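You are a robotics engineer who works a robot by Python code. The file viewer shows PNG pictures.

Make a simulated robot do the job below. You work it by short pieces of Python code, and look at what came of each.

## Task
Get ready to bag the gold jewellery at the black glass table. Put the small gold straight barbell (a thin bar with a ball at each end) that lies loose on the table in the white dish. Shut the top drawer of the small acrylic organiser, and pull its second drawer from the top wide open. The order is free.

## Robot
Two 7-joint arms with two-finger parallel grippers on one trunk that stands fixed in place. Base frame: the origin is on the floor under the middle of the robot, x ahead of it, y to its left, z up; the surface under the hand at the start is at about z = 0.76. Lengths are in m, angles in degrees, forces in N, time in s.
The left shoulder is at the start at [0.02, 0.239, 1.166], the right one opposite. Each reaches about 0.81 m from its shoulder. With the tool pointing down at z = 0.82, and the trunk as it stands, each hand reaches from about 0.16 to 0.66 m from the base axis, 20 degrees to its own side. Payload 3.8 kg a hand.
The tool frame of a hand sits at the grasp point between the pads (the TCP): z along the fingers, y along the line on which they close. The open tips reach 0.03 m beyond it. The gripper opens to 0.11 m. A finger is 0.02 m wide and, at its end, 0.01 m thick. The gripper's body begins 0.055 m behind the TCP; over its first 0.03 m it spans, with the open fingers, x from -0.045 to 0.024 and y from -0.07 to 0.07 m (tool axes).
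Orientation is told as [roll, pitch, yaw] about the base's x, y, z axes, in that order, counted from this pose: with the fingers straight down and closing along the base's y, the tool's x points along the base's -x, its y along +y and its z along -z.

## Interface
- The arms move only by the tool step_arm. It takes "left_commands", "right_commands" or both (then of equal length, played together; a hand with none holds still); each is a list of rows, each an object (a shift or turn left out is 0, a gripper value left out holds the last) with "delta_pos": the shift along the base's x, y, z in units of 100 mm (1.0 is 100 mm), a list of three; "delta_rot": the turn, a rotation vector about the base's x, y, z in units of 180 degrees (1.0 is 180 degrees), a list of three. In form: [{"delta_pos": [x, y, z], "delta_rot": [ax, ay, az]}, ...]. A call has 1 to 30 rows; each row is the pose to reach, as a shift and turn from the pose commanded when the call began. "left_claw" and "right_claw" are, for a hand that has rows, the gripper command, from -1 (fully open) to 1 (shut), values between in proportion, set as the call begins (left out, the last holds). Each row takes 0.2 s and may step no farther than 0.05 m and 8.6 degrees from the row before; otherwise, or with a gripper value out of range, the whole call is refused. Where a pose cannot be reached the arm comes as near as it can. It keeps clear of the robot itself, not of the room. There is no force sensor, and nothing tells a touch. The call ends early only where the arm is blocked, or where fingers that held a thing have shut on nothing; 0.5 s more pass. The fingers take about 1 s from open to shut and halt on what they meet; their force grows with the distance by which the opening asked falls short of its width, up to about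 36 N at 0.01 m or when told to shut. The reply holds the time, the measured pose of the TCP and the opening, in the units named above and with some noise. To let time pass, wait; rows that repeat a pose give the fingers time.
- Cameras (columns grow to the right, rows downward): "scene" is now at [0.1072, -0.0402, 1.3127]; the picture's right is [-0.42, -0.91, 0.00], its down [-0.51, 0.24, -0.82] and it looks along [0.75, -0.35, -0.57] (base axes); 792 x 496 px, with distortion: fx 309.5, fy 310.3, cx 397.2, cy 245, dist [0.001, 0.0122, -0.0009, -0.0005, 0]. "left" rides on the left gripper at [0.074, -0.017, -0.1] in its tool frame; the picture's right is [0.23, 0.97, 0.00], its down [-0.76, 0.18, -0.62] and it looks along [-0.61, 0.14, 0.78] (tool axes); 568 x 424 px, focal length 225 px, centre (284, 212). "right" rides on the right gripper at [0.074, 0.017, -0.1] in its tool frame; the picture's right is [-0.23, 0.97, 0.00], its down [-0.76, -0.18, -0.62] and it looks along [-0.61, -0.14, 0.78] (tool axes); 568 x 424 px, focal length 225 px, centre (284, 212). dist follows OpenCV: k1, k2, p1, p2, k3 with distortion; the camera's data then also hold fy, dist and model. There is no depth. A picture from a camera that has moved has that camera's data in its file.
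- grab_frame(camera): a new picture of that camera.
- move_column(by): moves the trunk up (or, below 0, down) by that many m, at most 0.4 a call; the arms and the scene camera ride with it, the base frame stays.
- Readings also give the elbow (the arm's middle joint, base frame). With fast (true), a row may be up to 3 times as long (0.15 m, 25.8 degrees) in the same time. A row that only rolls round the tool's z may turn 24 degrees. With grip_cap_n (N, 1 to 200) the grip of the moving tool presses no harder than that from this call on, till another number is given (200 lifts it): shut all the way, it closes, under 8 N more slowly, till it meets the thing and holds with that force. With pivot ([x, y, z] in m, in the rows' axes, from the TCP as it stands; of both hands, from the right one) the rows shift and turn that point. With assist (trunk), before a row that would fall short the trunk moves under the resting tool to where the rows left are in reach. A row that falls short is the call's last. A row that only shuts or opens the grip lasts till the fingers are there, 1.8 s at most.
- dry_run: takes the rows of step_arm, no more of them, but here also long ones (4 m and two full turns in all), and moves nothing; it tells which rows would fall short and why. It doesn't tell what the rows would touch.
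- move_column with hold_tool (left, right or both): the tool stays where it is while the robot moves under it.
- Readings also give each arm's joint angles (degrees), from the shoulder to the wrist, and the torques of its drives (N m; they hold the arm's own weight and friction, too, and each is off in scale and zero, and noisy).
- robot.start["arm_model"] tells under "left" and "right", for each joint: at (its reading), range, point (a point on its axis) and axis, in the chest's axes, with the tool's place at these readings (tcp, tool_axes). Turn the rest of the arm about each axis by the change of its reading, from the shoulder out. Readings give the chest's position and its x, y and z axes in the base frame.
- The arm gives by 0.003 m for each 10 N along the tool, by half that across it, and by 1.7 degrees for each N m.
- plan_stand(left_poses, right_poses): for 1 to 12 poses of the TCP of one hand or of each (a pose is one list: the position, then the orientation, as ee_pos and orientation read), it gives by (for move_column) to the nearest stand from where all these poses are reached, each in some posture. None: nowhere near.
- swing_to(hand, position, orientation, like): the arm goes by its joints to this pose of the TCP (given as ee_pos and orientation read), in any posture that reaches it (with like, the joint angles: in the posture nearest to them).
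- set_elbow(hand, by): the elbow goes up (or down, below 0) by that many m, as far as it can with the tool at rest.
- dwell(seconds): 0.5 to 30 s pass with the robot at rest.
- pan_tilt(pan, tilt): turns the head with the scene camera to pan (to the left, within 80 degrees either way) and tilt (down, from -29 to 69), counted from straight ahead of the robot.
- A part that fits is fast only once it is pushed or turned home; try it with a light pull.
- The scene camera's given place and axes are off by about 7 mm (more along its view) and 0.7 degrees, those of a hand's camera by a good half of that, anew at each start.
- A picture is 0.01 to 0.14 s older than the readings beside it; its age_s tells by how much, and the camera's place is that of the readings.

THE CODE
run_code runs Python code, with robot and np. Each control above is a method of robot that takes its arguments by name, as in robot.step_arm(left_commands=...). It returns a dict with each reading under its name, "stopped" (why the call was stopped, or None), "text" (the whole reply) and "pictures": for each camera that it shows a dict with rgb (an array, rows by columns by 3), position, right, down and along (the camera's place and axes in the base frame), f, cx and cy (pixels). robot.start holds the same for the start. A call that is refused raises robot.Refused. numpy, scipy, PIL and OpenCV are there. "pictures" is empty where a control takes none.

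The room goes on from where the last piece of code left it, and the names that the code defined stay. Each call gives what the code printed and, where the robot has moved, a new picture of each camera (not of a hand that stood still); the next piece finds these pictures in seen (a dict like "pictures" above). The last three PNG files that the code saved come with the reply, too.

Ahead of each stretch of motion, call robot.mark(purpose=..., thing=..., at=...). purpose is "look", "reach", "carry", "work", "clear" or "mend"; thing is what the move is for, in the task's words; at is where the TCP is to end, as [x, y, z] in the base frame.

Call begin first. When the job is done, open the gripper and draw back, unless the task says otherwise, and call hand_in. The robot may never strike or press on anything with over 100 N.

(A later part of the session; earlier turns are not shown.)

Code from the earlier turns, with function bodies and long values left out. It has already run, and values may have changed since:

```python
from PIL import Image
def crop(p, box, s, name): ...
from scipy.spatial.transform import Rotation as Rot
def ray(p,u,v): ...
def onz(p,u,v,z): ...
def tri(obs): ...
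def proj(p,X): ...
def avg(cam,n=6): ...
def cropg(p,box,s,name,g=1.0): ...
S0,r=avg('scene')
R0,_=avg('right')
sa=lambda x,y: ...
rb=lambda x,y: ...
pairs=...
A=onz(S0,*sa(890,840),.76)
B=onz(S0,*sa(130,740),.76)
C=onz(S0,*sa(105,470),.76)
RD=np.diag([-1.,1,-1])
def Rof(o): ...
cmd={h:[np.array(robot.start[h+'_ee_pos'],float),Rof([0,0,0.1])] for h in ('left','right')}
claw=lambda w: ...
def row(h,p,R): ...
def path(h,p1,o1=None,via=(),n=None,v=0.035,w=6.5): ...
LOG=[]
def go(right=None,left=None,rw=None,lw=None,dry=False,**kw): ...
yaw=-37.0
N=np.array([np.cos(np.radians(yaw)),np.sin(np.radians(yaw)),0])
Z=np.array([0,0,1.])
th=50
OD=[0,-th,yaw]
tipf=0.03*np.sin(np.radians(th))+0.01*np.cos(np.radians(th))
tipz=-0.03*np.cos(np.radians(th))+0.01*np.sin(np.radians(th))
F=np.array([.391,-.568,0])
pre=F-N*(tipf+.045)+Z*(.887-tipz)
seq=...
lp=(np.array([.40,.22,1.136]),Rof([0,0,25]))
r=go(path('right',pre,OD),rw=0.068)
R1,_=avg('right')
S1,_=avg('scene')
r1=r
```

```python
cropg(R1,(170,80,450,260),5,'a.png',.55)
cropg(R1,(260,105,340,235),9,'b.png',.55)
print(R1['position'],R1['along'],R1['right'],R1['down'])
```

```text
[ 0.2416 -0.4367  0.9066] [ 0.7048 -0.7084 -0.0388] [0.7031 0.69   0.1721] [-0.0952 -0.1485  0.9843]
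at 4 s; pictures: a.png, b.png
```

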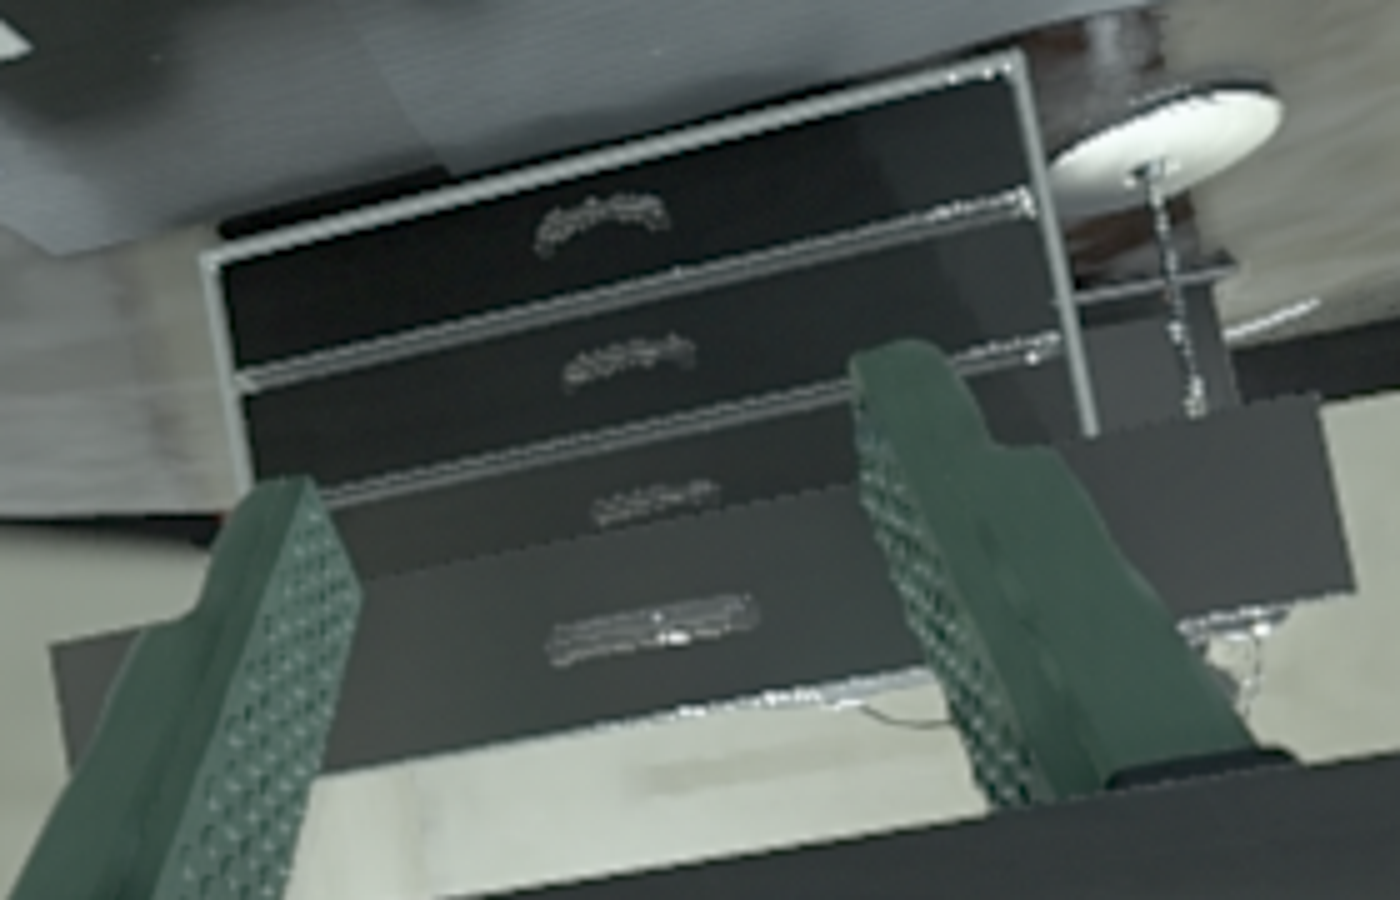

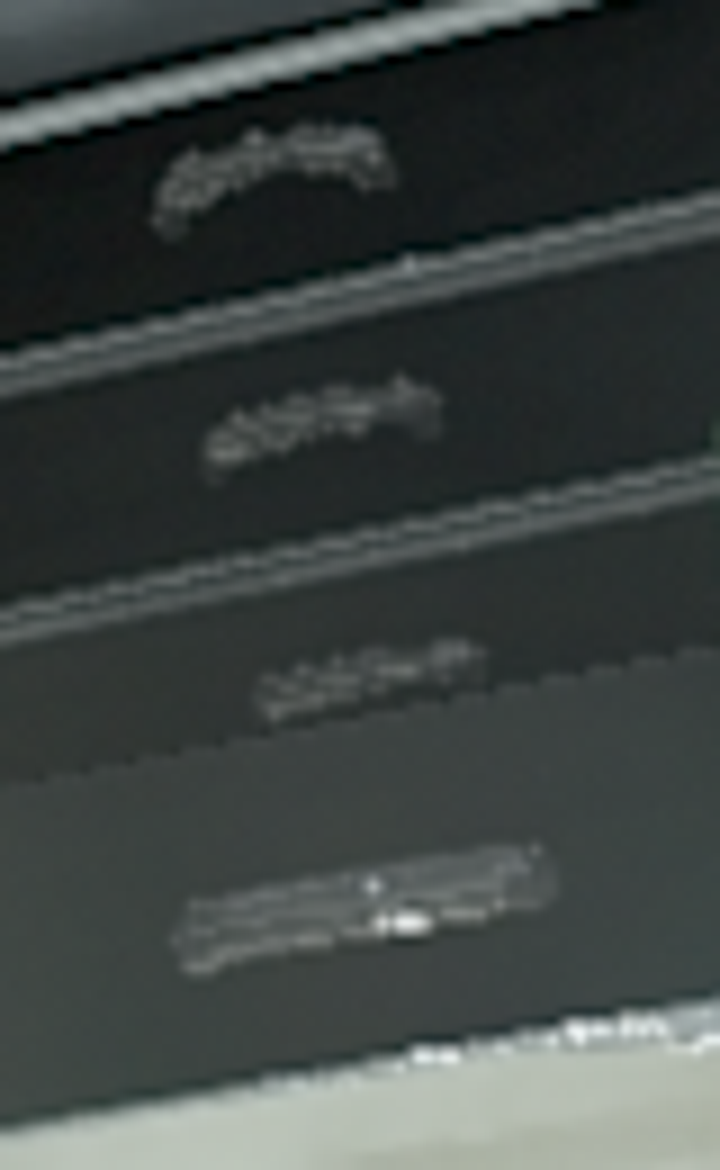

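```python
from scipy.optimize import least_squares
ra=lambda x,y:(170+x/5-.5,80+y/5-.5)
sb=lambda x,y:(480+x/5-.5,195+y/5-.5)
def corr(p,c):
    M=np.array([p['right'],p['down'],p['along']]).T
    M2=M@Rot.from_rotvec(c[3:6]).as_matrix()
    q=dict(p);q['position']=p['position']+M@c[:3];q['right'],q['down'],q['along']=M2.T;return q
def toolpt(r,x):
    return np.array(r['right_ee_pos'])+Rof(r['right_orientation']).as_matrix()@RD@np.array(x)
for sx in (1,-1):
  for sy in (-1,1):
    uv=proj(R1,toolpt(r1,[.01*sx,sy*.0339,.03])); print(sx,sy,(uv+.5-[170,80])*5, (proj(R0,toolpt(robot.start,[.01*sx,sy*.055,.03]))+.5-[60,135])*6)
names=['x','y','yaw','zt','W','H','D','w','zb','ztop','q','hw','hz','hp']
x0=dict(x=.482,y=-.63,yaw=-37,zt=.76,W=.232,H=.15,D=.16,w=.224,zb=.872,ztop=.906,q=.11,hw=.032,hz=.89,hp=.016)
def op(m,n,l,z):
    a=np.radians(m['yaw']);return np.array([m['x']+n*np.cos(a)-l*np.sin(a),m['y']+n*np.sin(a)+l*np.cos(a),z])
OBS=[]
def ob(cam,p,uv,f,s=0.5): OBS.append((cam,p,np.array(uv),f,s))
ob('r',R1,ra(198,255),lambda m:op(m,0,-m['W']/2,m['zt']))
ob('r',R1,ra(1023,50),lambda m:op(m,0,m['W']/2,m['zt']))
ob('r',R1,ra(49,645),lambda m:op(m,-m['q'],-m['w']/2,m['zb']))
ob('r',R1,ra(1317,393),lambda m:op(m,-m['q'],m['w']/2,m['zb']))
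ob('r',R1,ra(1358,592),lambda m:op(m,-m['q'],m['w']/2,m['ztop']))
ob('r',R1,ra(558,648),lambda m:op(m,-m['q']-.005,-m['hw']/2,m['hz']))
ob('r',R1,ra(745,612),lambda m:op(m,-m['q']-.005,m['hw']/2,m['hz']))
ob('r',R0,rb(72,92),lambda m:op(m,-m['q'],-m['w']/2,m['ztop']))
ob('r',R0,rb(197,30),lambda m:op(m,-m['q'],-m['w']/2,m['zb']))
ob('r',R0,rb(1208,476),lambda m:op(m,-m['q'],m['w']/2,m['ztop']))
ob('r',R0,rb(1215,398),lambda m:op(m,-m['q'],m['w']/2,m['zb']))
ob('r',R0,rb(100,513),lambda m:op(m,0,-m['W']/2,m['zt']+m['H']))
ob('r',R0,rb(160,902),lambda m:op(m,m['D'],-m['W']/2,m['zt']+m['H']))
ob('r',R0,rb(646,248),lambda m:op(m,-m['q'],-m['hw']/2,m['hz']))
ob('r',R0,rb(742,207),lambda m:op(m,-m['q']-m['hp'],0,m['hz']),1)
ob('s',S0,sa(1239,695),lambda m:op(m,-m['q'],-m['w']/2,m['ztop']))
ob('s',S0,sa(1182,798),lambda m:op(m,-m['q'],-m['w']/2,m['zb']))
ob('s',S1,sb(174,364),lambda m:op(m,-m['q'],m['w']/2,m['ztop']))
ob('s',S1,sb(158,425),lambda m:op(m,-m['q'],m['w']/2,m['zb']))
ob('s',S1,sb(685,268),lambda m:op(m,0,-m['W']/2,m['zt']+m['H']))
ob('s',S1,sb(141,210),lambda m:op(m,0,m['W']/2,m['zt']+m['H']))
ob('s',S1,sb(117,54),lambda m:op(m,m['D'],m['W']/2,m['zt']+m['H']))
ob('s',S1,sb(570,95),lambda m:op(m,m['D'],-m['W']/2,m['zt']+m['H']))
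ob('s',S0,sa(890,842),lambda m:op(m,0,-m['W']/2,m['zt']))
ob('s',S0,sa(128,742),lambda m:op(m,0,m['W']/2,m['zt']))
ob('s',S0,sa(793,686),lambda m:op(m,-m['q'],-m['hw']/2,m['hz']))
ob('s',S0,sa(655,670),lambda m:op(m,-m['q'],m['hw']/2,m['hz']))
ob('s',S0,sa(742,724),lambda m:op(m,-m['q']-m['hp'],0,m['hz']),1)
x0.update(bx=.526,by=-.112,mx=.405,my=-.17); names+=['bx','by','mx','my']
ob('s',S0,(340.9,350.2),lambda m:np.array([m['bx'],m['by'],m['zt']+.003]))
ob('r',R0,(468.9,158.5),lambda m:np.array([m['bx'],m['by'],m['zt']+.003]))
ob('r',R1,ra(310,477),lambda m:toolpt(r1,[.01,-.0339,.03]),1.5)
ob('r',R1,ra(362,592),lambda m:toolpt(r1,[-.01,-.0339,.03]),1.5)
ob('r',R1,ra(850,355),lambda m:toolpt(r1,[.01,.0339,.03]),1.5)
ob('r',R0,rb(850,277),lambda m:toolpt(robot.start,[.01,-.055,.03]),1.5)
ob('r',R0,rb(912,385),lambda m:toolpt(robot.start,[-.01,-.055,.03]),1.5)
def fit(verbose=True):
    def res(v):
        m=dict(zip(names,v[12:]));c={'r':v[:6],'s':v[6:12]}
        o=[(proj(corr(p,c[k]),f(m))-uv)/s for k,p,uv,f,s in OBS]
        return np.r_[np.concatenate(o),v[:3]/.003,v[3:6]/np.radians(.35),v[6:9]/.006,v[9:12]/np.radians(.6),(m['zt']-.76)/.004]
    s=least_squares(res,np.r_[np.zeros(12),[x0[k] for k in names]],x_scale='jac')
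    sd=np.sqrt(np.diag(np.linalg.inv(s.jac.T@s.jac)))
    m=dict(zip(names,s.x[12:]))
    if verbose:
        print({k:(round(float(m[k]),4),round(float(d),4)) for k,d in zip(names,sd[12:])})
        print('cr',s.x[:3],np.degrees(s.x[3:6]),'cs',s.x[6:9],np.degrees(s.x[9:12])); print(np.round(s.fun,1))
    return m,s.x[:6],s.x[6:12]
M,cr,cs=fit()
```

```text
1 -1 [312.1505 480.1778] [863.4959 268.1071]
1 1 [832.4544 369.3313] [1871.264    48.8742]
-1 -1 [364.0795 601.237 ] [937.3418 408.0427]
-1 1 [845.5871 507.2468] [1870.2019  221.8697]
Traceback (most recent call last):
  File "code8", line 68, in <module>
    M,cr,cs=fit()
            ~~~^^
  File "code8", line 62, in fit
    sd=np.sqrt(np.diag(np.linalg.inv(s.jac.T@s.jac)))
                       ~~~~~~~~~~~~~^^^^^^^^^^^^^^^
numpy.linalg.LinAlgError: Singular matrix
at 4 s; pictures: none, as the robot has not moved
```

```python
names=[k for k in names if k not in('mx','my')]+['tx','ty']; x0.update(tx=.01,ty=0.)
OBS=OBS[:-5]
ob('r',R1,ra(310,477),lambda m:toolpt(r1,[m['tx'],-.0339-m['ty'],.03]),1.)
ob('r',R1,ra(362,592),lambda m:toolpt(r1,[-m['tx'],-.0339-m['ty'],.03]),1.)
ob('r',R1,ra(850,355),lambda m:toolpt(r1,[m['tx'],.0339+m['ty'],.03]),1.)
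ob('r',R0,rb(850,277),lambda m:toolpt(robot.start,[m['tx'],-.055-m['ty'],.03]),1.)
ob('r',R0,rb(912,385),lambda m:toolpt(robot.start,[-m['tx'],-.055-m['ty'],.03]),1.)
M,cr,cs=fit()
def onplane(p,uv,n):
    o,d=ray(p,*uv); a=np.radians(M['yaw']); Nn=np.array([np.cos(a),np.sin(a),0]); Ll=np.array([-Nn[1],Nn[0],0]); O=np.array([M['x'],M['y'],0])
    X=o+d*(n-(o-O)@Nn)/(d@Nn); return np.array([n,(X-O)@Ll,X[2]])
Rc=corr(R1,cr)
for uv in [(595,515),(720,490),(565,378),(695,352),(535,243),(668,217),(545,650),(762,610)]:
    print(uv,onplane(Rc,ra(*uv),-.004))
for uv in [(600,297),(600,443)]: print(uv,onplane(Rc,ra(*uv),0))
```

```text
{'x': (0.4766, 0.0013), 'y': (-0.6329, 0.0014), 'yaw': (-37.5125, 0.1984), 'zt': (0.7594, 0.0011), 'W': (0.2309, 0.0014), 'H': (0.1568, 0.0009), 'D': (0.1644, 0.0019), 'w': (0.2223, 0.0009), 'zb': (0.8788, 0.0005), 'ztop': (0.9113, 0.0005), 'q': (0.1092, 0.0016), 'hw': (0.032, 0.0005), 'hz': (0.8971, 0.0004), 'hp': (0.017, 0.0014), 'bx': (0.5312, 0.0016), 'by': (-0.1138, 0.002), 'tx': (0.0087, 0.0003), 'ty': (0.0011, 0.0004)}
cr [-0.0002  0.0019  0.0032] [ 0.2824 -0.1142  0.1658] cs [-0.001   0.0006  0.0048] [0.1617 0.6854 0.3365]
[ 0.2 -0.9  0.4  0.2 -0.4 -0.1 -0.3 -0.2  0.   0.1 -0.1  0.1  0.   0.5
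  1.2  0.8 -0.9 -0.1 -0.1  1.1  1.1 -0.7 -0.8  0.8  0.5 -0.2  0.1 -1.3
 -0.9 -0.2 -0.3  0.4 -0.3 -0.6 -0.2 -0.2 -0.4 -0.6 -0.2  0.7  0.5  0.7
 -0.   0.  -0.2 -0.   1.1 -0.3  0.9 -0.9 -0.3  0.4  0.3  0.2 -0.1 -0.1
 -0.4  0.1 -0.4 -0.1 -0.7  0.3 -1.7 -1.1  0.3  1.   0.8 -1.6  1.5  1.1
 -0.1  0.6  1.1  0.8 -0.3  0.5 -0.2  0.1  0.8  0.3  1.1  0.6 -0.2]
(595, 515) [-0.004  -0.0158  0.8571]
(720, 490) [-0.004   0.018   0.8572]
(565, 378) [-0.004  -0.0172  0.819 ]
(695, 352) [-0.004   0.0181  0.8197]
(535, 243) [-0.004  -0.0188  0.7809]
(668, 217) [-0.004   0.0176  0.7824]
(545, 650) [-0.004  -0.0356  0.8904]
(762, 610) [-0.004   0.0231  0.8905]
(600, 297) [ 0.     -0.0043  0.798 ]
(600, 443) [ 0.     -0.0114  0.8374]
at 4 s; pictures: none, as the robot has not moved
```

```python
yaw=M['yaw']; N=np.array([np.cos(np.radians(yaw)),np.sin(np.radians(yaw)),0]); Lt=np.array([-N[1],N[0],0]); OD=[0,-th,yaw]
O=np.array([M['x'],M['y'],0])
def tcp_for(n,l,z): return O+N*(n-tipf)+Lt*l+Z*(z-tipz)
def tipnlz(r):
    X=toolpt(r,[-.01,0,.03]); return np.array([(X-O)@N,(X-O)@Lt,X[2]])
print(tipnlz(r1))
t=tcp_for(-.003,0,.893)
robot.mark(purpose='work',thing='top drawer of the small acrylic organiser',at=tcp_for(0,0,.893).tolist())
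r=go(path('right',t,OD,via=[tcp_for(-.135,0,.893),tcp_for(-.12,0,.893),tcp_for(-.11,0,.893)],n=18)); r2=r
print(tipnlz(r))
R2,_=avg('right'); S2,_=avg('scene')
cropg(R2,(100,0,500,280),3,'a.png',.55)
cropg(S2,(470,195,640,315),7,'b.png',.6)
```

```text
[-0.1524 -0.0021  0.8867]
stopped: None t 7.4 cmd [ 0.4509 -0.6132  0.9046] [ -0.     -50.     -37.5125]
   right_ee_pos [0.45, -0.6124, 0.9048]
   right_orientation [-0.1, -49.7, -37.4]
   right_width 0.0677
   right_joint angles [33.6, 86.1, -55.4, 99.0, 29.2, -46.9, 81.2]
   right_joint torques [8.29, 10.87, 8.23, 0.3, -0.58, 0.13, 0.17]
   right_elbow [0.0597, -0.559, 1.1361]
   chest position [-0.0, 0.0003, 1.1659]
[-0.0042  0.0001  0.893 ]
at 7 s; pictures: scene, right, a.png, b.png
```

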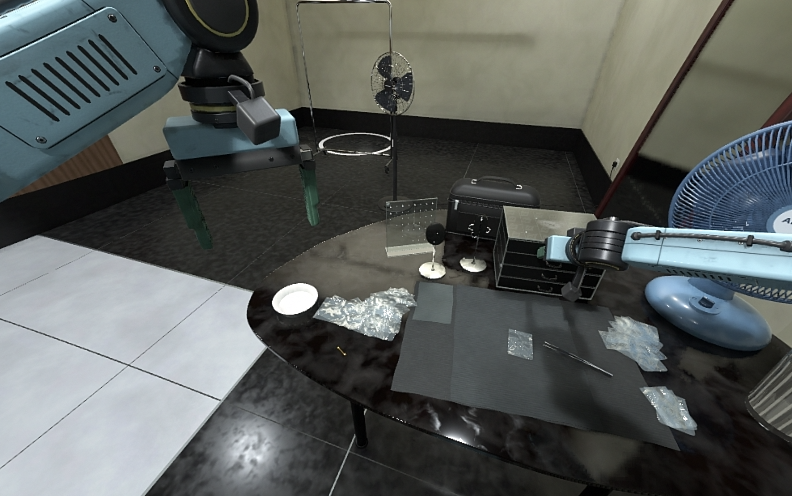

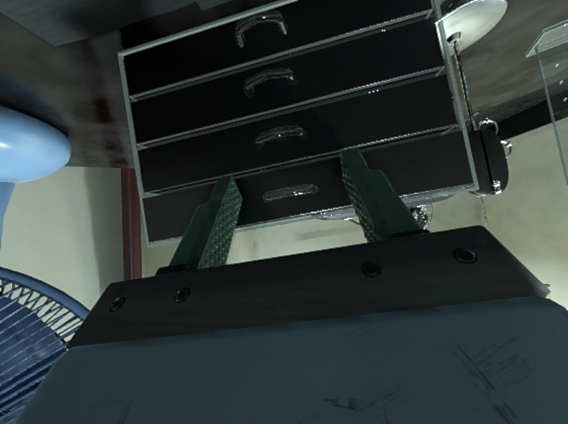

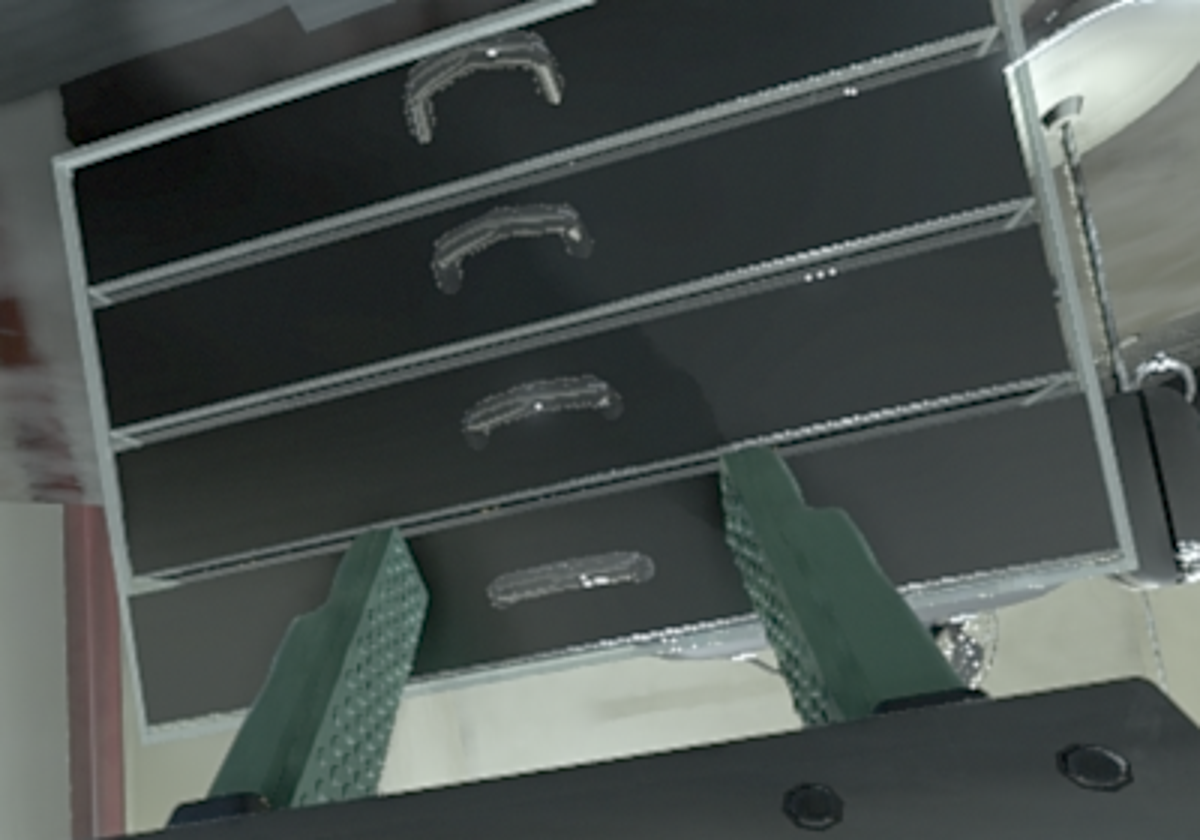

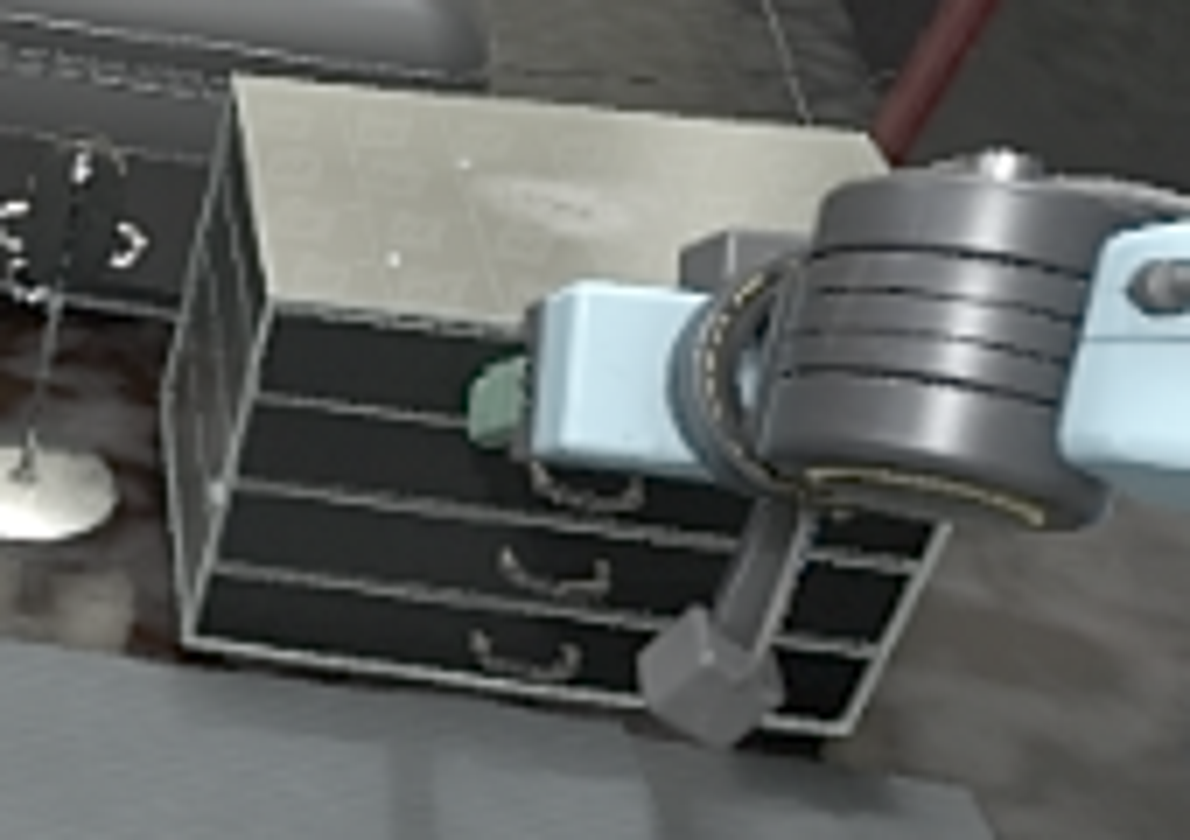

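```python
rc=lambda x,y:(100+x/3-.5,y/3-.5)
cropg(R2,(420,40,500,200),7,'a.png',.55)
cropg(R2,(110,80,180,255),7,'b.png',.55)
cropg(R2,(225,0,330,210),6,'c.png',.55)
Rc=corr(R2,cr)
for uv in [(52,158),(142,745),(1138,571),(425,142),(557,102),(448,283),(582,247),(476,437),(612,405),(497,597),(643,567)]:
    print(uv,onplane(Rc,rc(*uv),0))
```

```text
(52, 158) [ 0.     -0.1147  0.7623]
(142, 745) [ 0.     -0.1136  0.9176]
(1138, 571) [0.     0.1141 0.9183]
(425, 142) [ 0.     -0.0158  0.7875]
(557, 102) [0.     0.0166 0.7874]
(448, 283) [ 0.     -0.0162  0.8226]
(582, 247) [0.     0.0162 0.8226]
(476, 437) [ 0.     -0.016   0.8604]
(612, 405) [0.     0.0163 0.8603]
(497, 597) [ 0.     -0.0176  0.8983]
(643, 567) [0.     0.0165 0.898 ]
at 7 s; pictures: a.png, b.png, c.png
```

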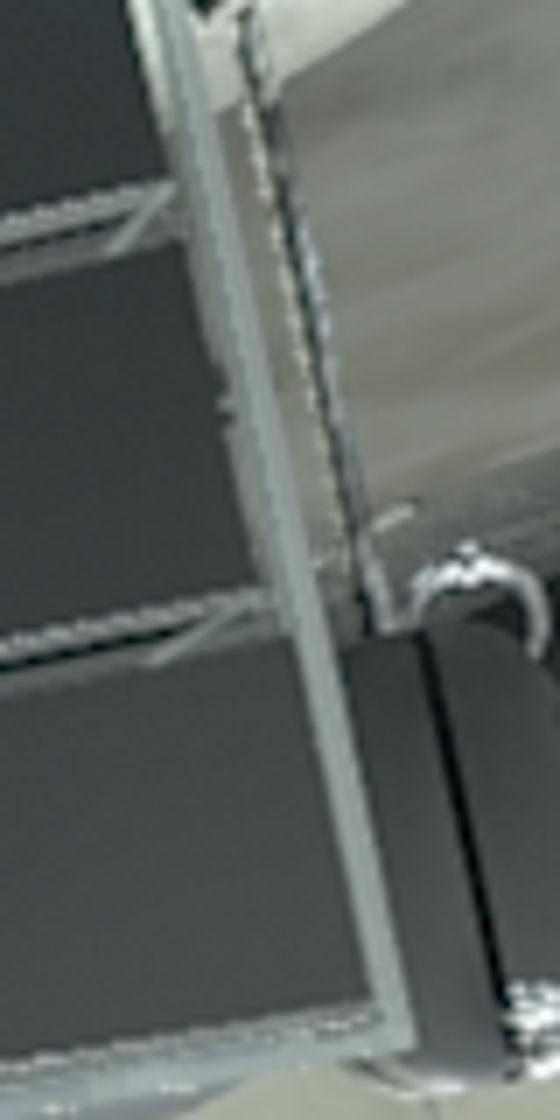

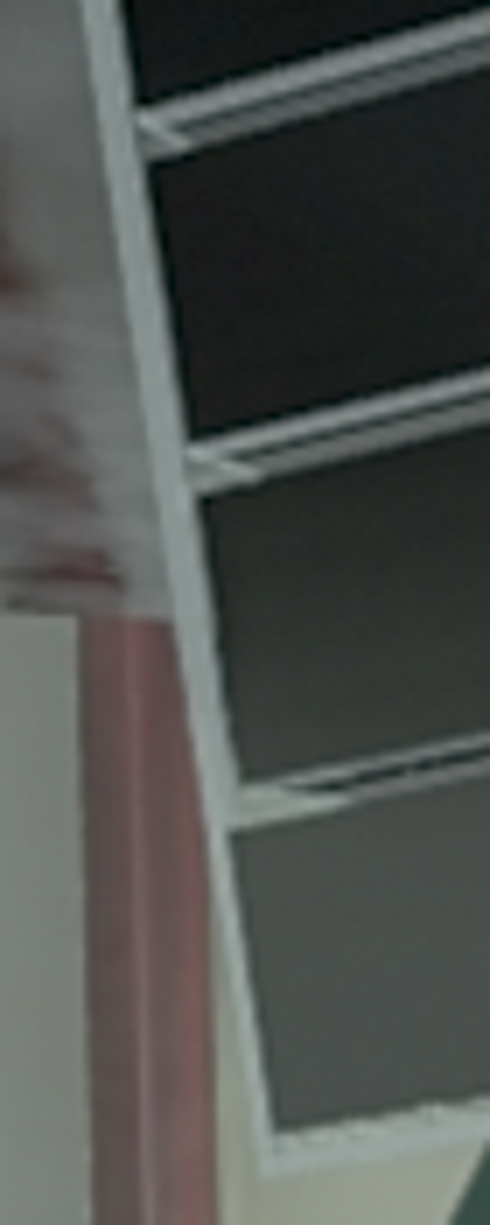

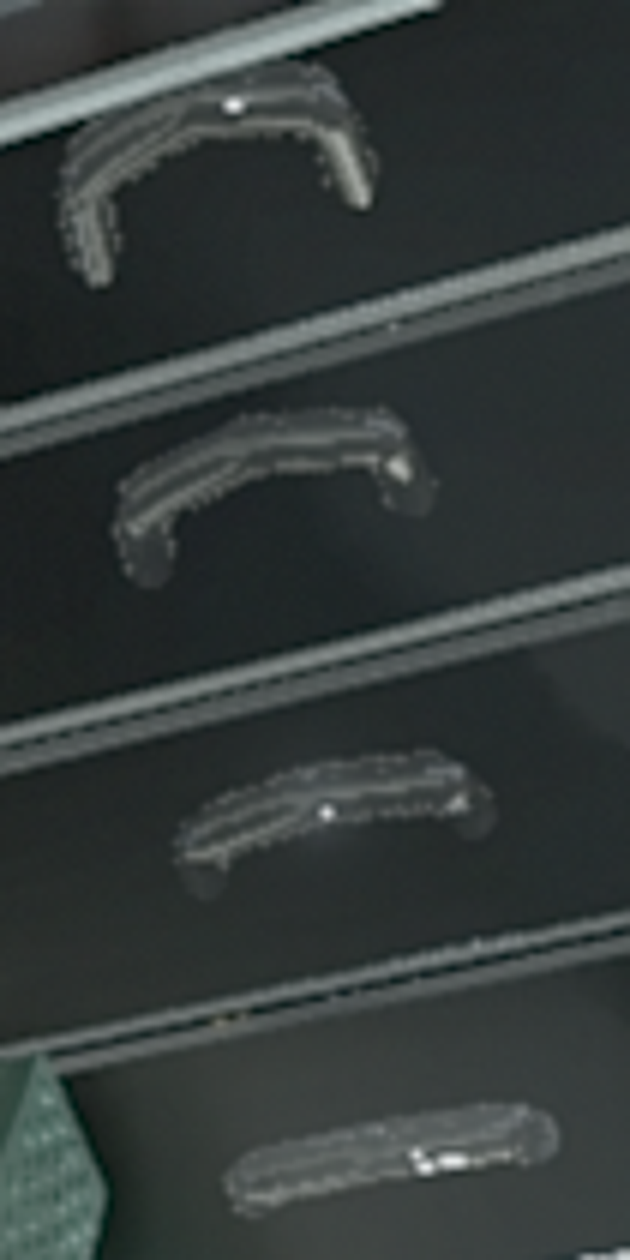

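```python
r=go(path('right',tcp_for(.0003,0,.893),OD,n=2)); r3=r
print(tipnlz(r))
R3,_=avg('right'); S3,_=avg('scene')
cropg(R3,(420,40,500,200),7,'a.png',.55)
cropg(R3,(110,80,180,255),7,'b.png',.55)
Rc=corr(R3,cr)
for l,z in [(-.1147,.7623),(-.1136,.9176),(.1141,.9183)]:
    uv=proj(Rc,op(M,0,l,z)); print(uv,(uv+.5-[420,40])*7,(uv+.5-[110,80])*7)
```

```text
stopped: None t 8.3 cmd [ 0.4535 -0.6152  0.9046] [ -0.     -50.     -37.5125]
   right_ee_pos [0.4535, -0.6149, 0.9054]
   right_orientation [-0.1, -49.8, -37.4]
   right_width 0.0677
   right_joint angles [33.8, 85.6, -55.2, 98.2, 29.5, -46.8, 80.4]
   right_joint torques [8.8, 10.54, 8.44, 0.12, -0.51, 0.2, 0.11]
   right_elbow [0.0606, -0.561, 1.1342]
   chest position [-0.0001, 0.0004, 1.1659]
[0.0001 0.0002 0.8937]
[115.1321  50.5394] [-2130.575     77.2755] [  39.425  -202.7245]
[145.8351 249.5677] [-1915.6543  1470.4741] [ 254.3457 1190.4741]
[484.6502 190.8919] [ 456.0513 1059.7432] [2626.0513  779.7432]
at 8 s; pictures: scene, a.png, b.png
```

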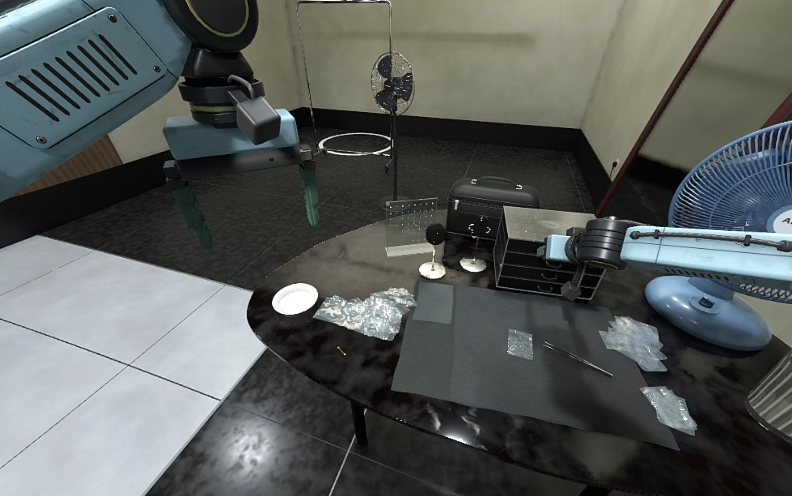

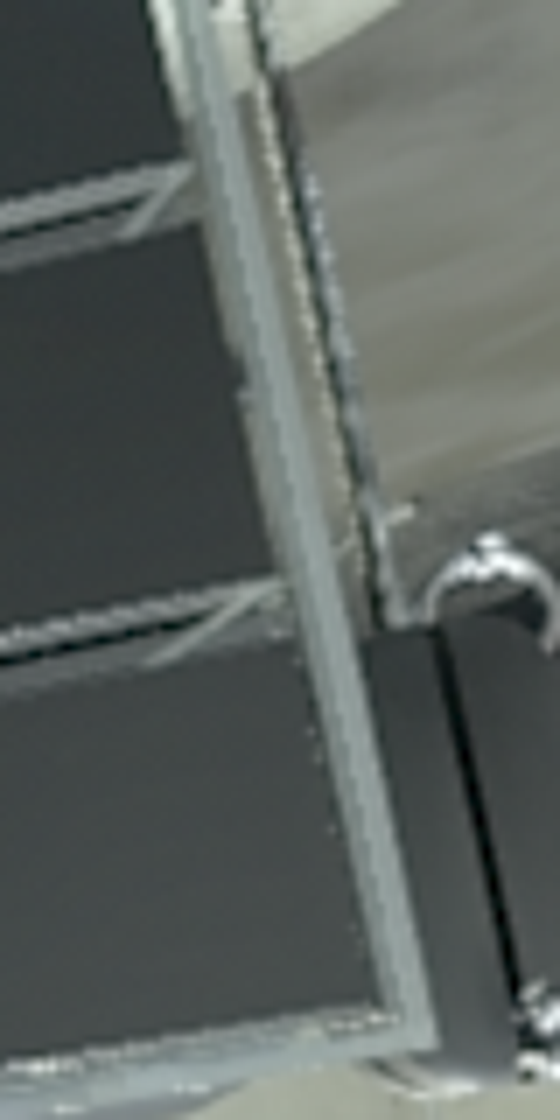

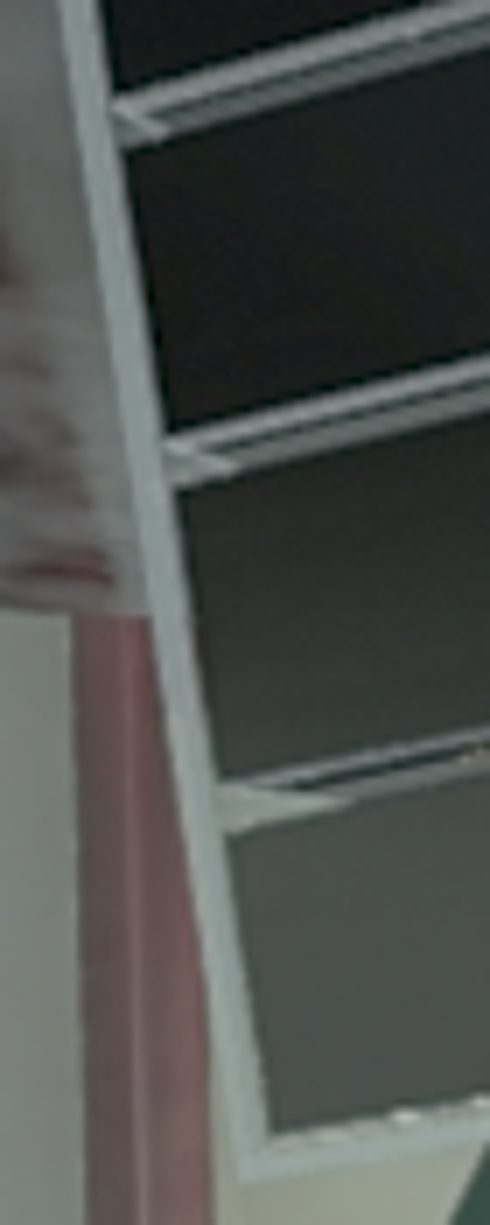

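```python
g=tcp_for(-.0015,0,.8603)
robot.mark(purpose='reach',thing='second drawer from the top of the organiser',at=g.tolist())
r=go(path('right',g,OD,via=[tcp_for(-.009,0,.890),tcp_for(-.008,0,.861)],n=5),rw=0.052)
print(tipnlz(r))
Rq,_=avg('right',3); cropg(Rq,(190,120,400,290),5,'a.png',.55)
e=tipnlz(r)
if abs(e[2]-.8603)<.002 and abs(e[1])<.002:
    r=go([tuple(cmd['right'])],rw=0,grip_cap_n=15); print(tipnlz(r))
r4=r
R4,_=avg('right'); S4,_=avg('scene')
cropg(R4,(190,120,400,290),5,'b.png',.55)
```

```text
stopped: None t 9.7 cmd [ 0.452  -0.6141  0.8719] [ -0.     -50.     -37.5125]
   right_ee_pos [0.4517, -0.6144, 0.8716]
   right_orientation [-0.2, -49.7, -37.4]
   right_width 0.0519
   right_joint angles [31.5, 82.9, -56.5, 95.4, 24.8, -44.7, 84.1]
   right_joint torques [8.8, 10.91, 8.18, 0.4, -0.43, 0.12, 0.13]
   right_elbow [0.0689, -0.5554, 1.119]
   chest position [-0.0, 0.0003, 1.1659]
[-0.0016 -0.0005  0.8598]
stopped: None t 10.9 cmd [ 0.452  -0.6141  0.8719] [ -0.     -50.     -37.5125]
   right_ee_pos [0.4513, -0.6148, 0.8718]
   right_orientation [0.0, -49.9, -37.6]
   right_width 0.0359
   right_joint angles [31.3, 83.0, -56.4, 95.5, 24.3, -44.7, 84.7]
   right_joint torques [8.63, 9.86, 8.18, 1.48, -0.54, 0.31, 0.21]
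   right_elbow [0.0654, -0.5548, 1.1202]
   chest position [-0.0001, 0.0002, 1.1659]
[-0.0017 -0.0011  0.8601]
at 11 s; pictures: scene, right, a.png, b.png
```

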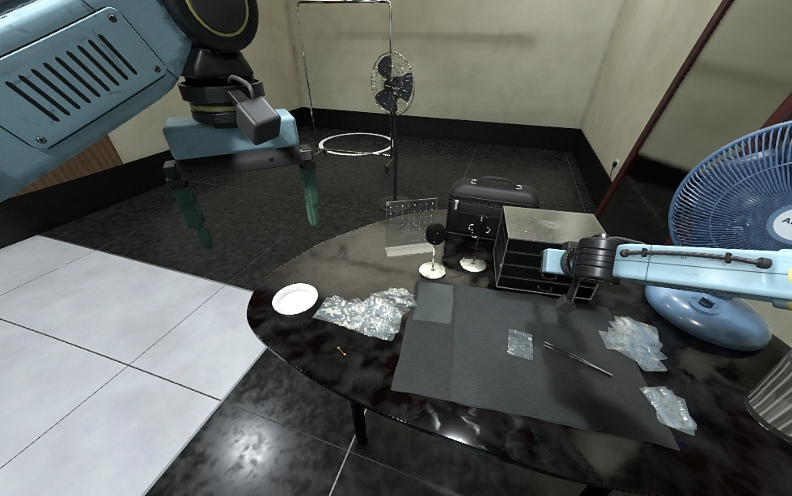

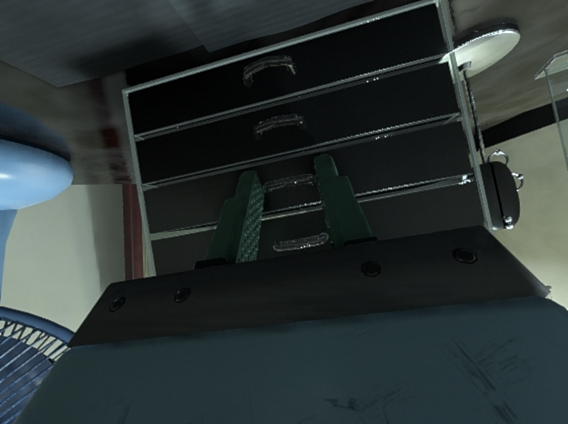

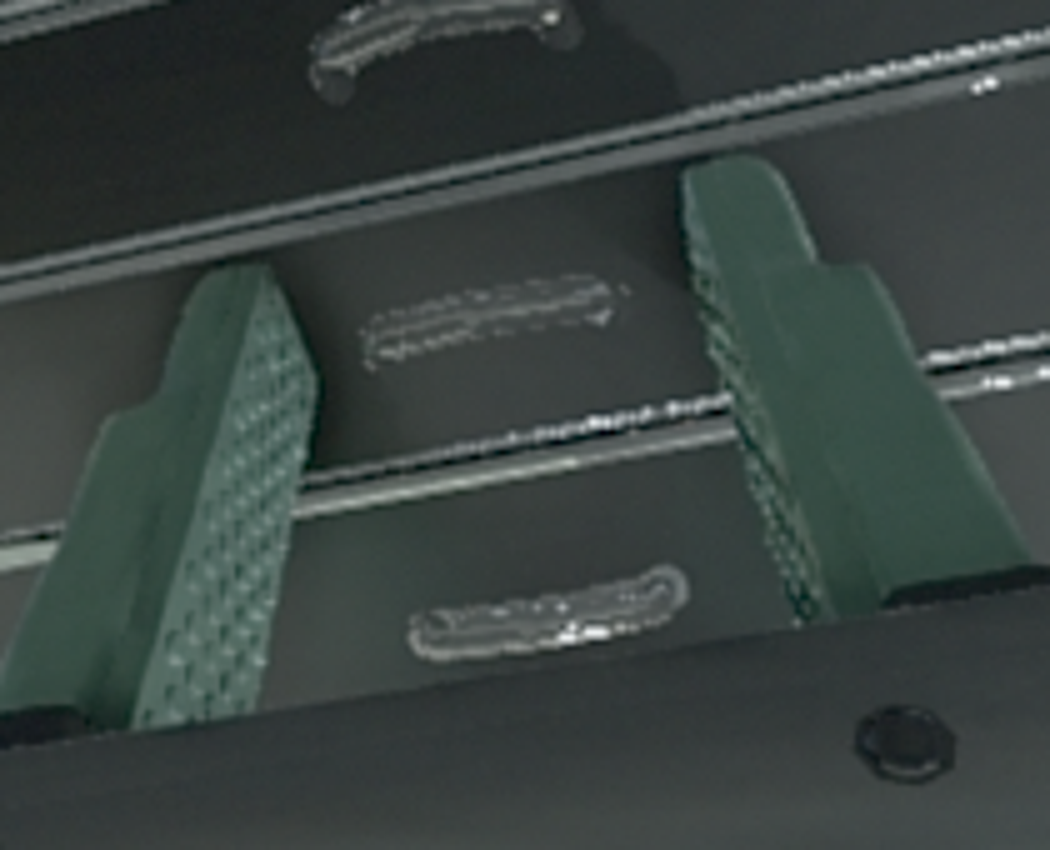

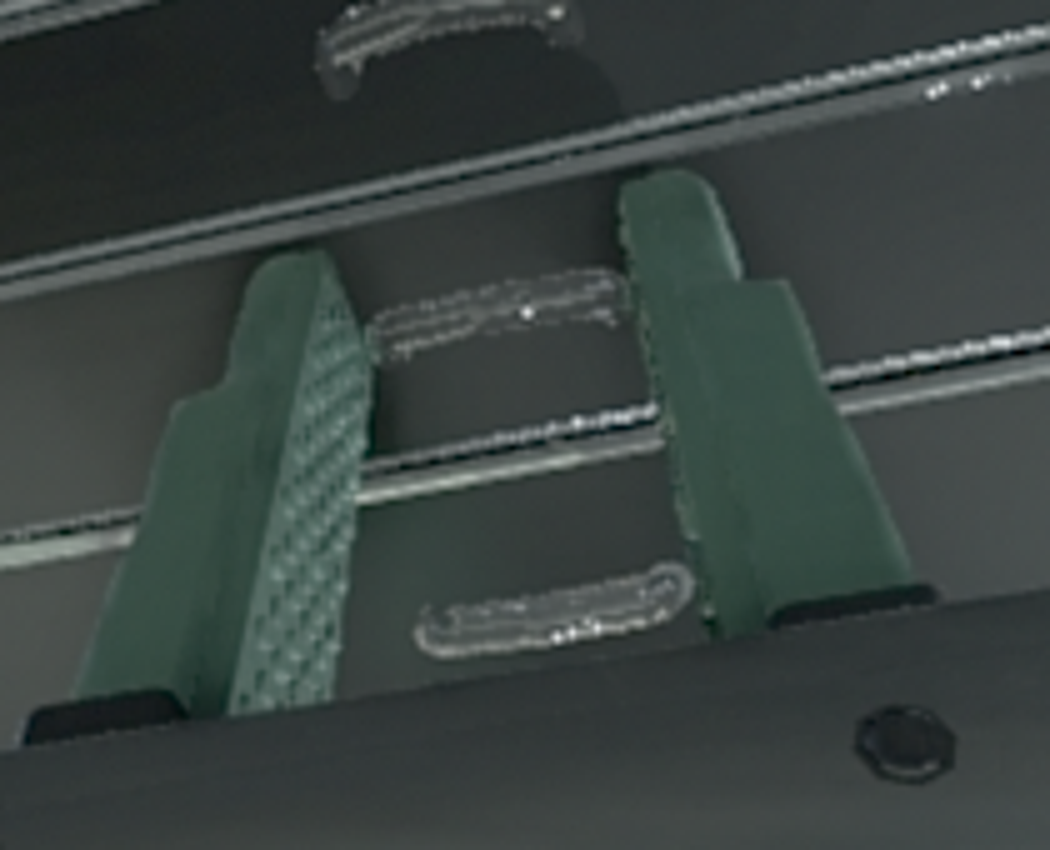

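```python
t=tcp_for(-.0015-.112,-.0005,.8603)
robot.mark(purpose='work',thing='second drawer from the top of the organiser',at=t.tolist())
r=go(path('right',t,OD,n=14)); r5=r
print(tipnlz(r))
R5,_=avg('right'); S5,_=avg('scene')
cropg(R5,(160,90,460,280),4,'a.png',.55)
cropg(S5,(470,195,660,335),7,'b.png',.6)
Rc=corr(R5,cr);Sc=corr(S5,cs)
for l,z in [(-.1154,.7594),(.1154,.7594),(-.1154,.916),(.1154,.916)]:
    print((proj(Rc,op(M,0,l,z))+.5-[160,90])*4,(proj(Sc,op(M,0,l,z))+.5-[470,195])*7)
```

```text
stopped: None t 14.1 cmd [ 0.3629 -0.5463  0.8719] [ -0.     -50.     -37.5125]
   right_ee_pos [0.3624, -0.5457, 0.8735]
   right_orientation [0.0, -50.5, -37.6]
   right_width 0.0341
   right_joint angles [23.2, 95.0, -62.2, 120.8, 9.1, -54.6, 109.6]
   right_joint torques [3.44, 10.41, 4.47, 1.28, -0.16, 0.0, 0.19]
   right_elbow [0.0306, -0.5635, 1.1752]
   chest position [-0.0001, 0.0006, 1.1659]
[-0.1142 -0.0004  0.8621]
[146.6783 185.5672] [850.8389 737.0914]
[906.8901  -5.6248] [184.3877 647.3275]
[230.8276 677.7273] [1027.8706  377.8731]
[1018.8273  548.5472] [269.5839 296.9388]
at 14 s; pictures: scene, right, a.png, b.png
```

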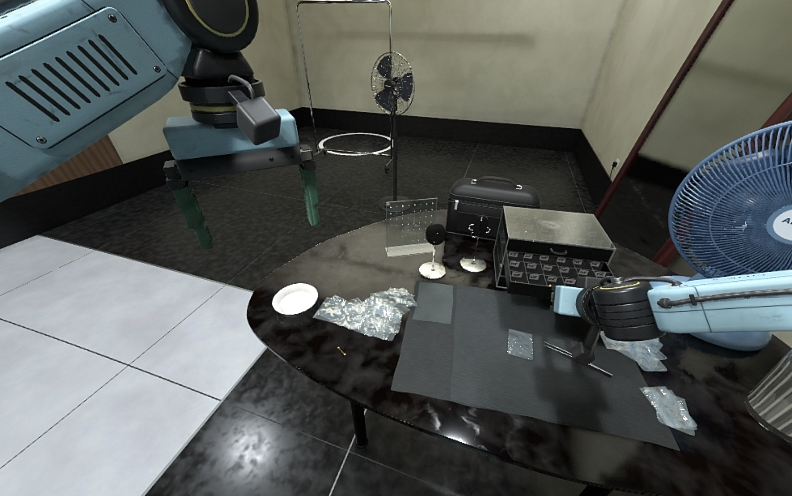

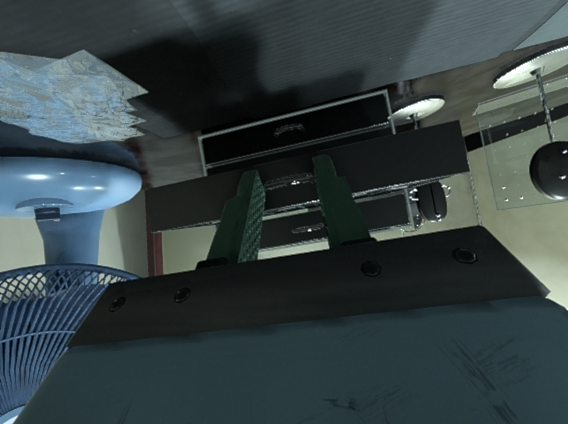

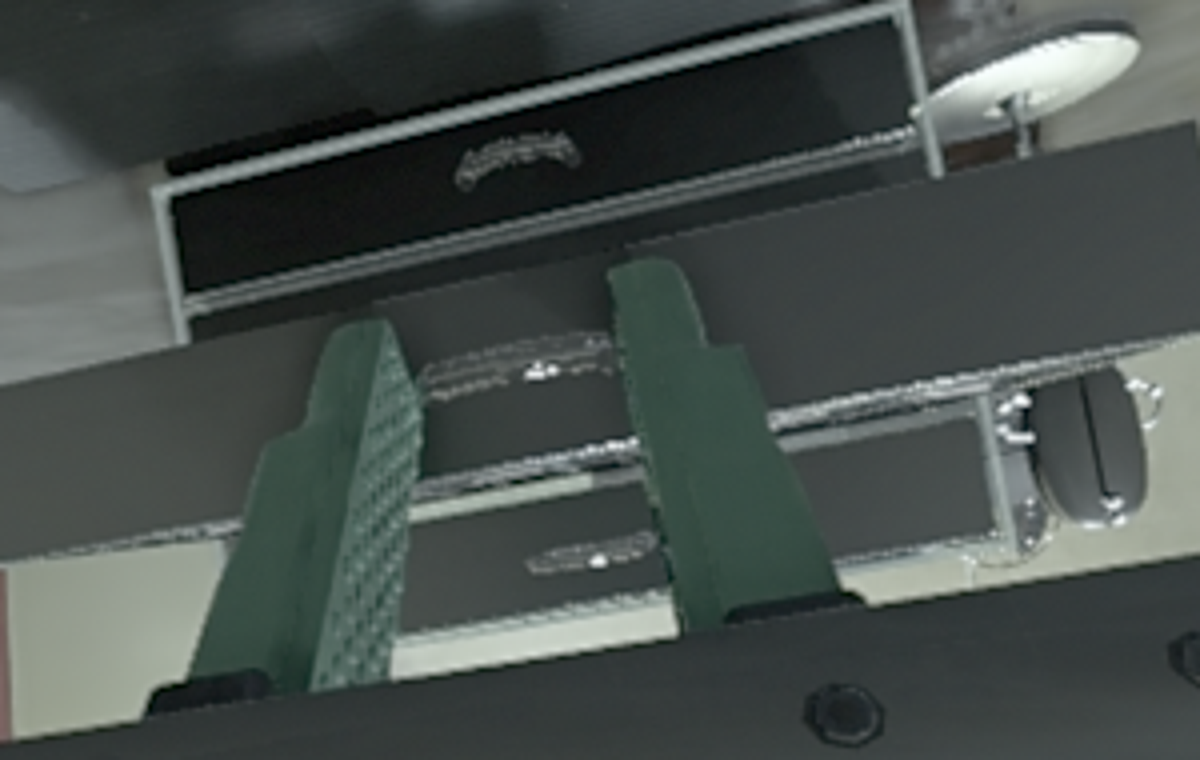

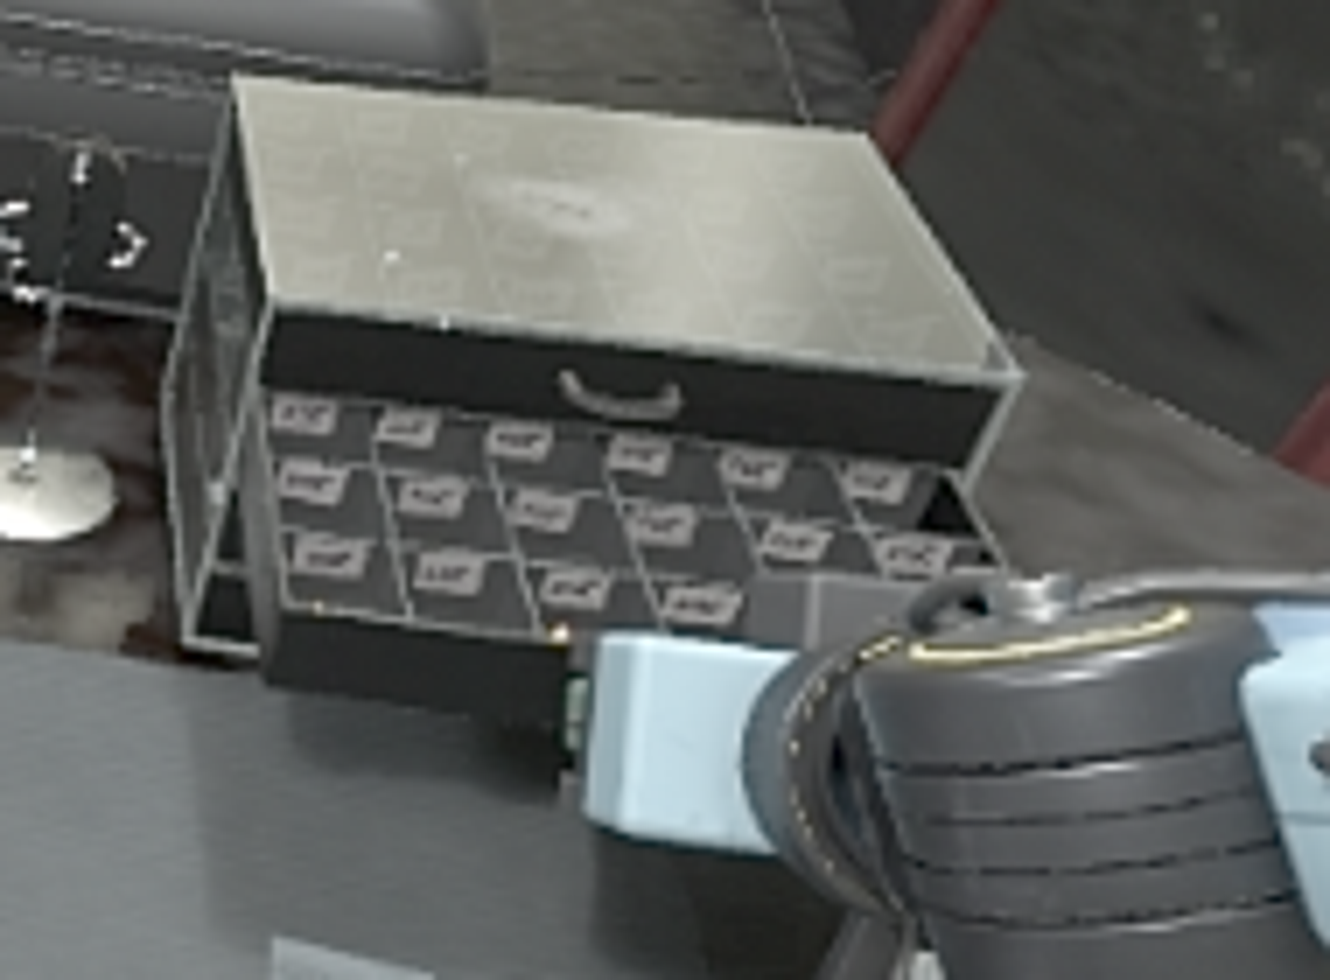

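```python
def side(pa,pb,box,s,name,g=.55):
    ims=[]
    for p in (pa,pb):
        a=(np.clip(p['rgbf']/255,0,1)**g*255).astype(np.uint8); im=Image.fromarray(a).crop(box); ims.append(np.array(im.resize((im.width*s,im.height*s),Image.BICUBIC)))
    Image.fromarray(np.hstack(ims)).save(name)
side(R4,R5,(430,105,490,190),9,'a.png'); side(R4,R5,(120,170,180,250),9,'b.png')
Rc=corr(R5,cr)
for q in (.108,.11,.112,.114):
    print(q,[np.round((proj(Rc,op(M,-q,M['w']/2,z))+.5-[430,105])*9+[540,0]) for z in (.8412,.8737)],[np.round((proj(Rc,op(M,-q,-M['w']/2,z))+.5-[120,170])*9+[540,0]) for z in (.8412,.8737)])
```

```text
0.108 [array([785., 143.]), array([881., 597.])] [array([761., 183.]), array([822., 558.])]
0.11 [array([802., 131.]), array([900., 592.])] [array([743., 180.]), array([805., 559.])]
0.112 [array([821., 119.]), array([920., 586.])] [array([725., 178.]), array([787., 561.])]
0.114 [array([840., 106.]), array([941., 580.])] [array([706., 175.]), array([768., 563.])]
at 14 s; pictures: a.png, b.png
```

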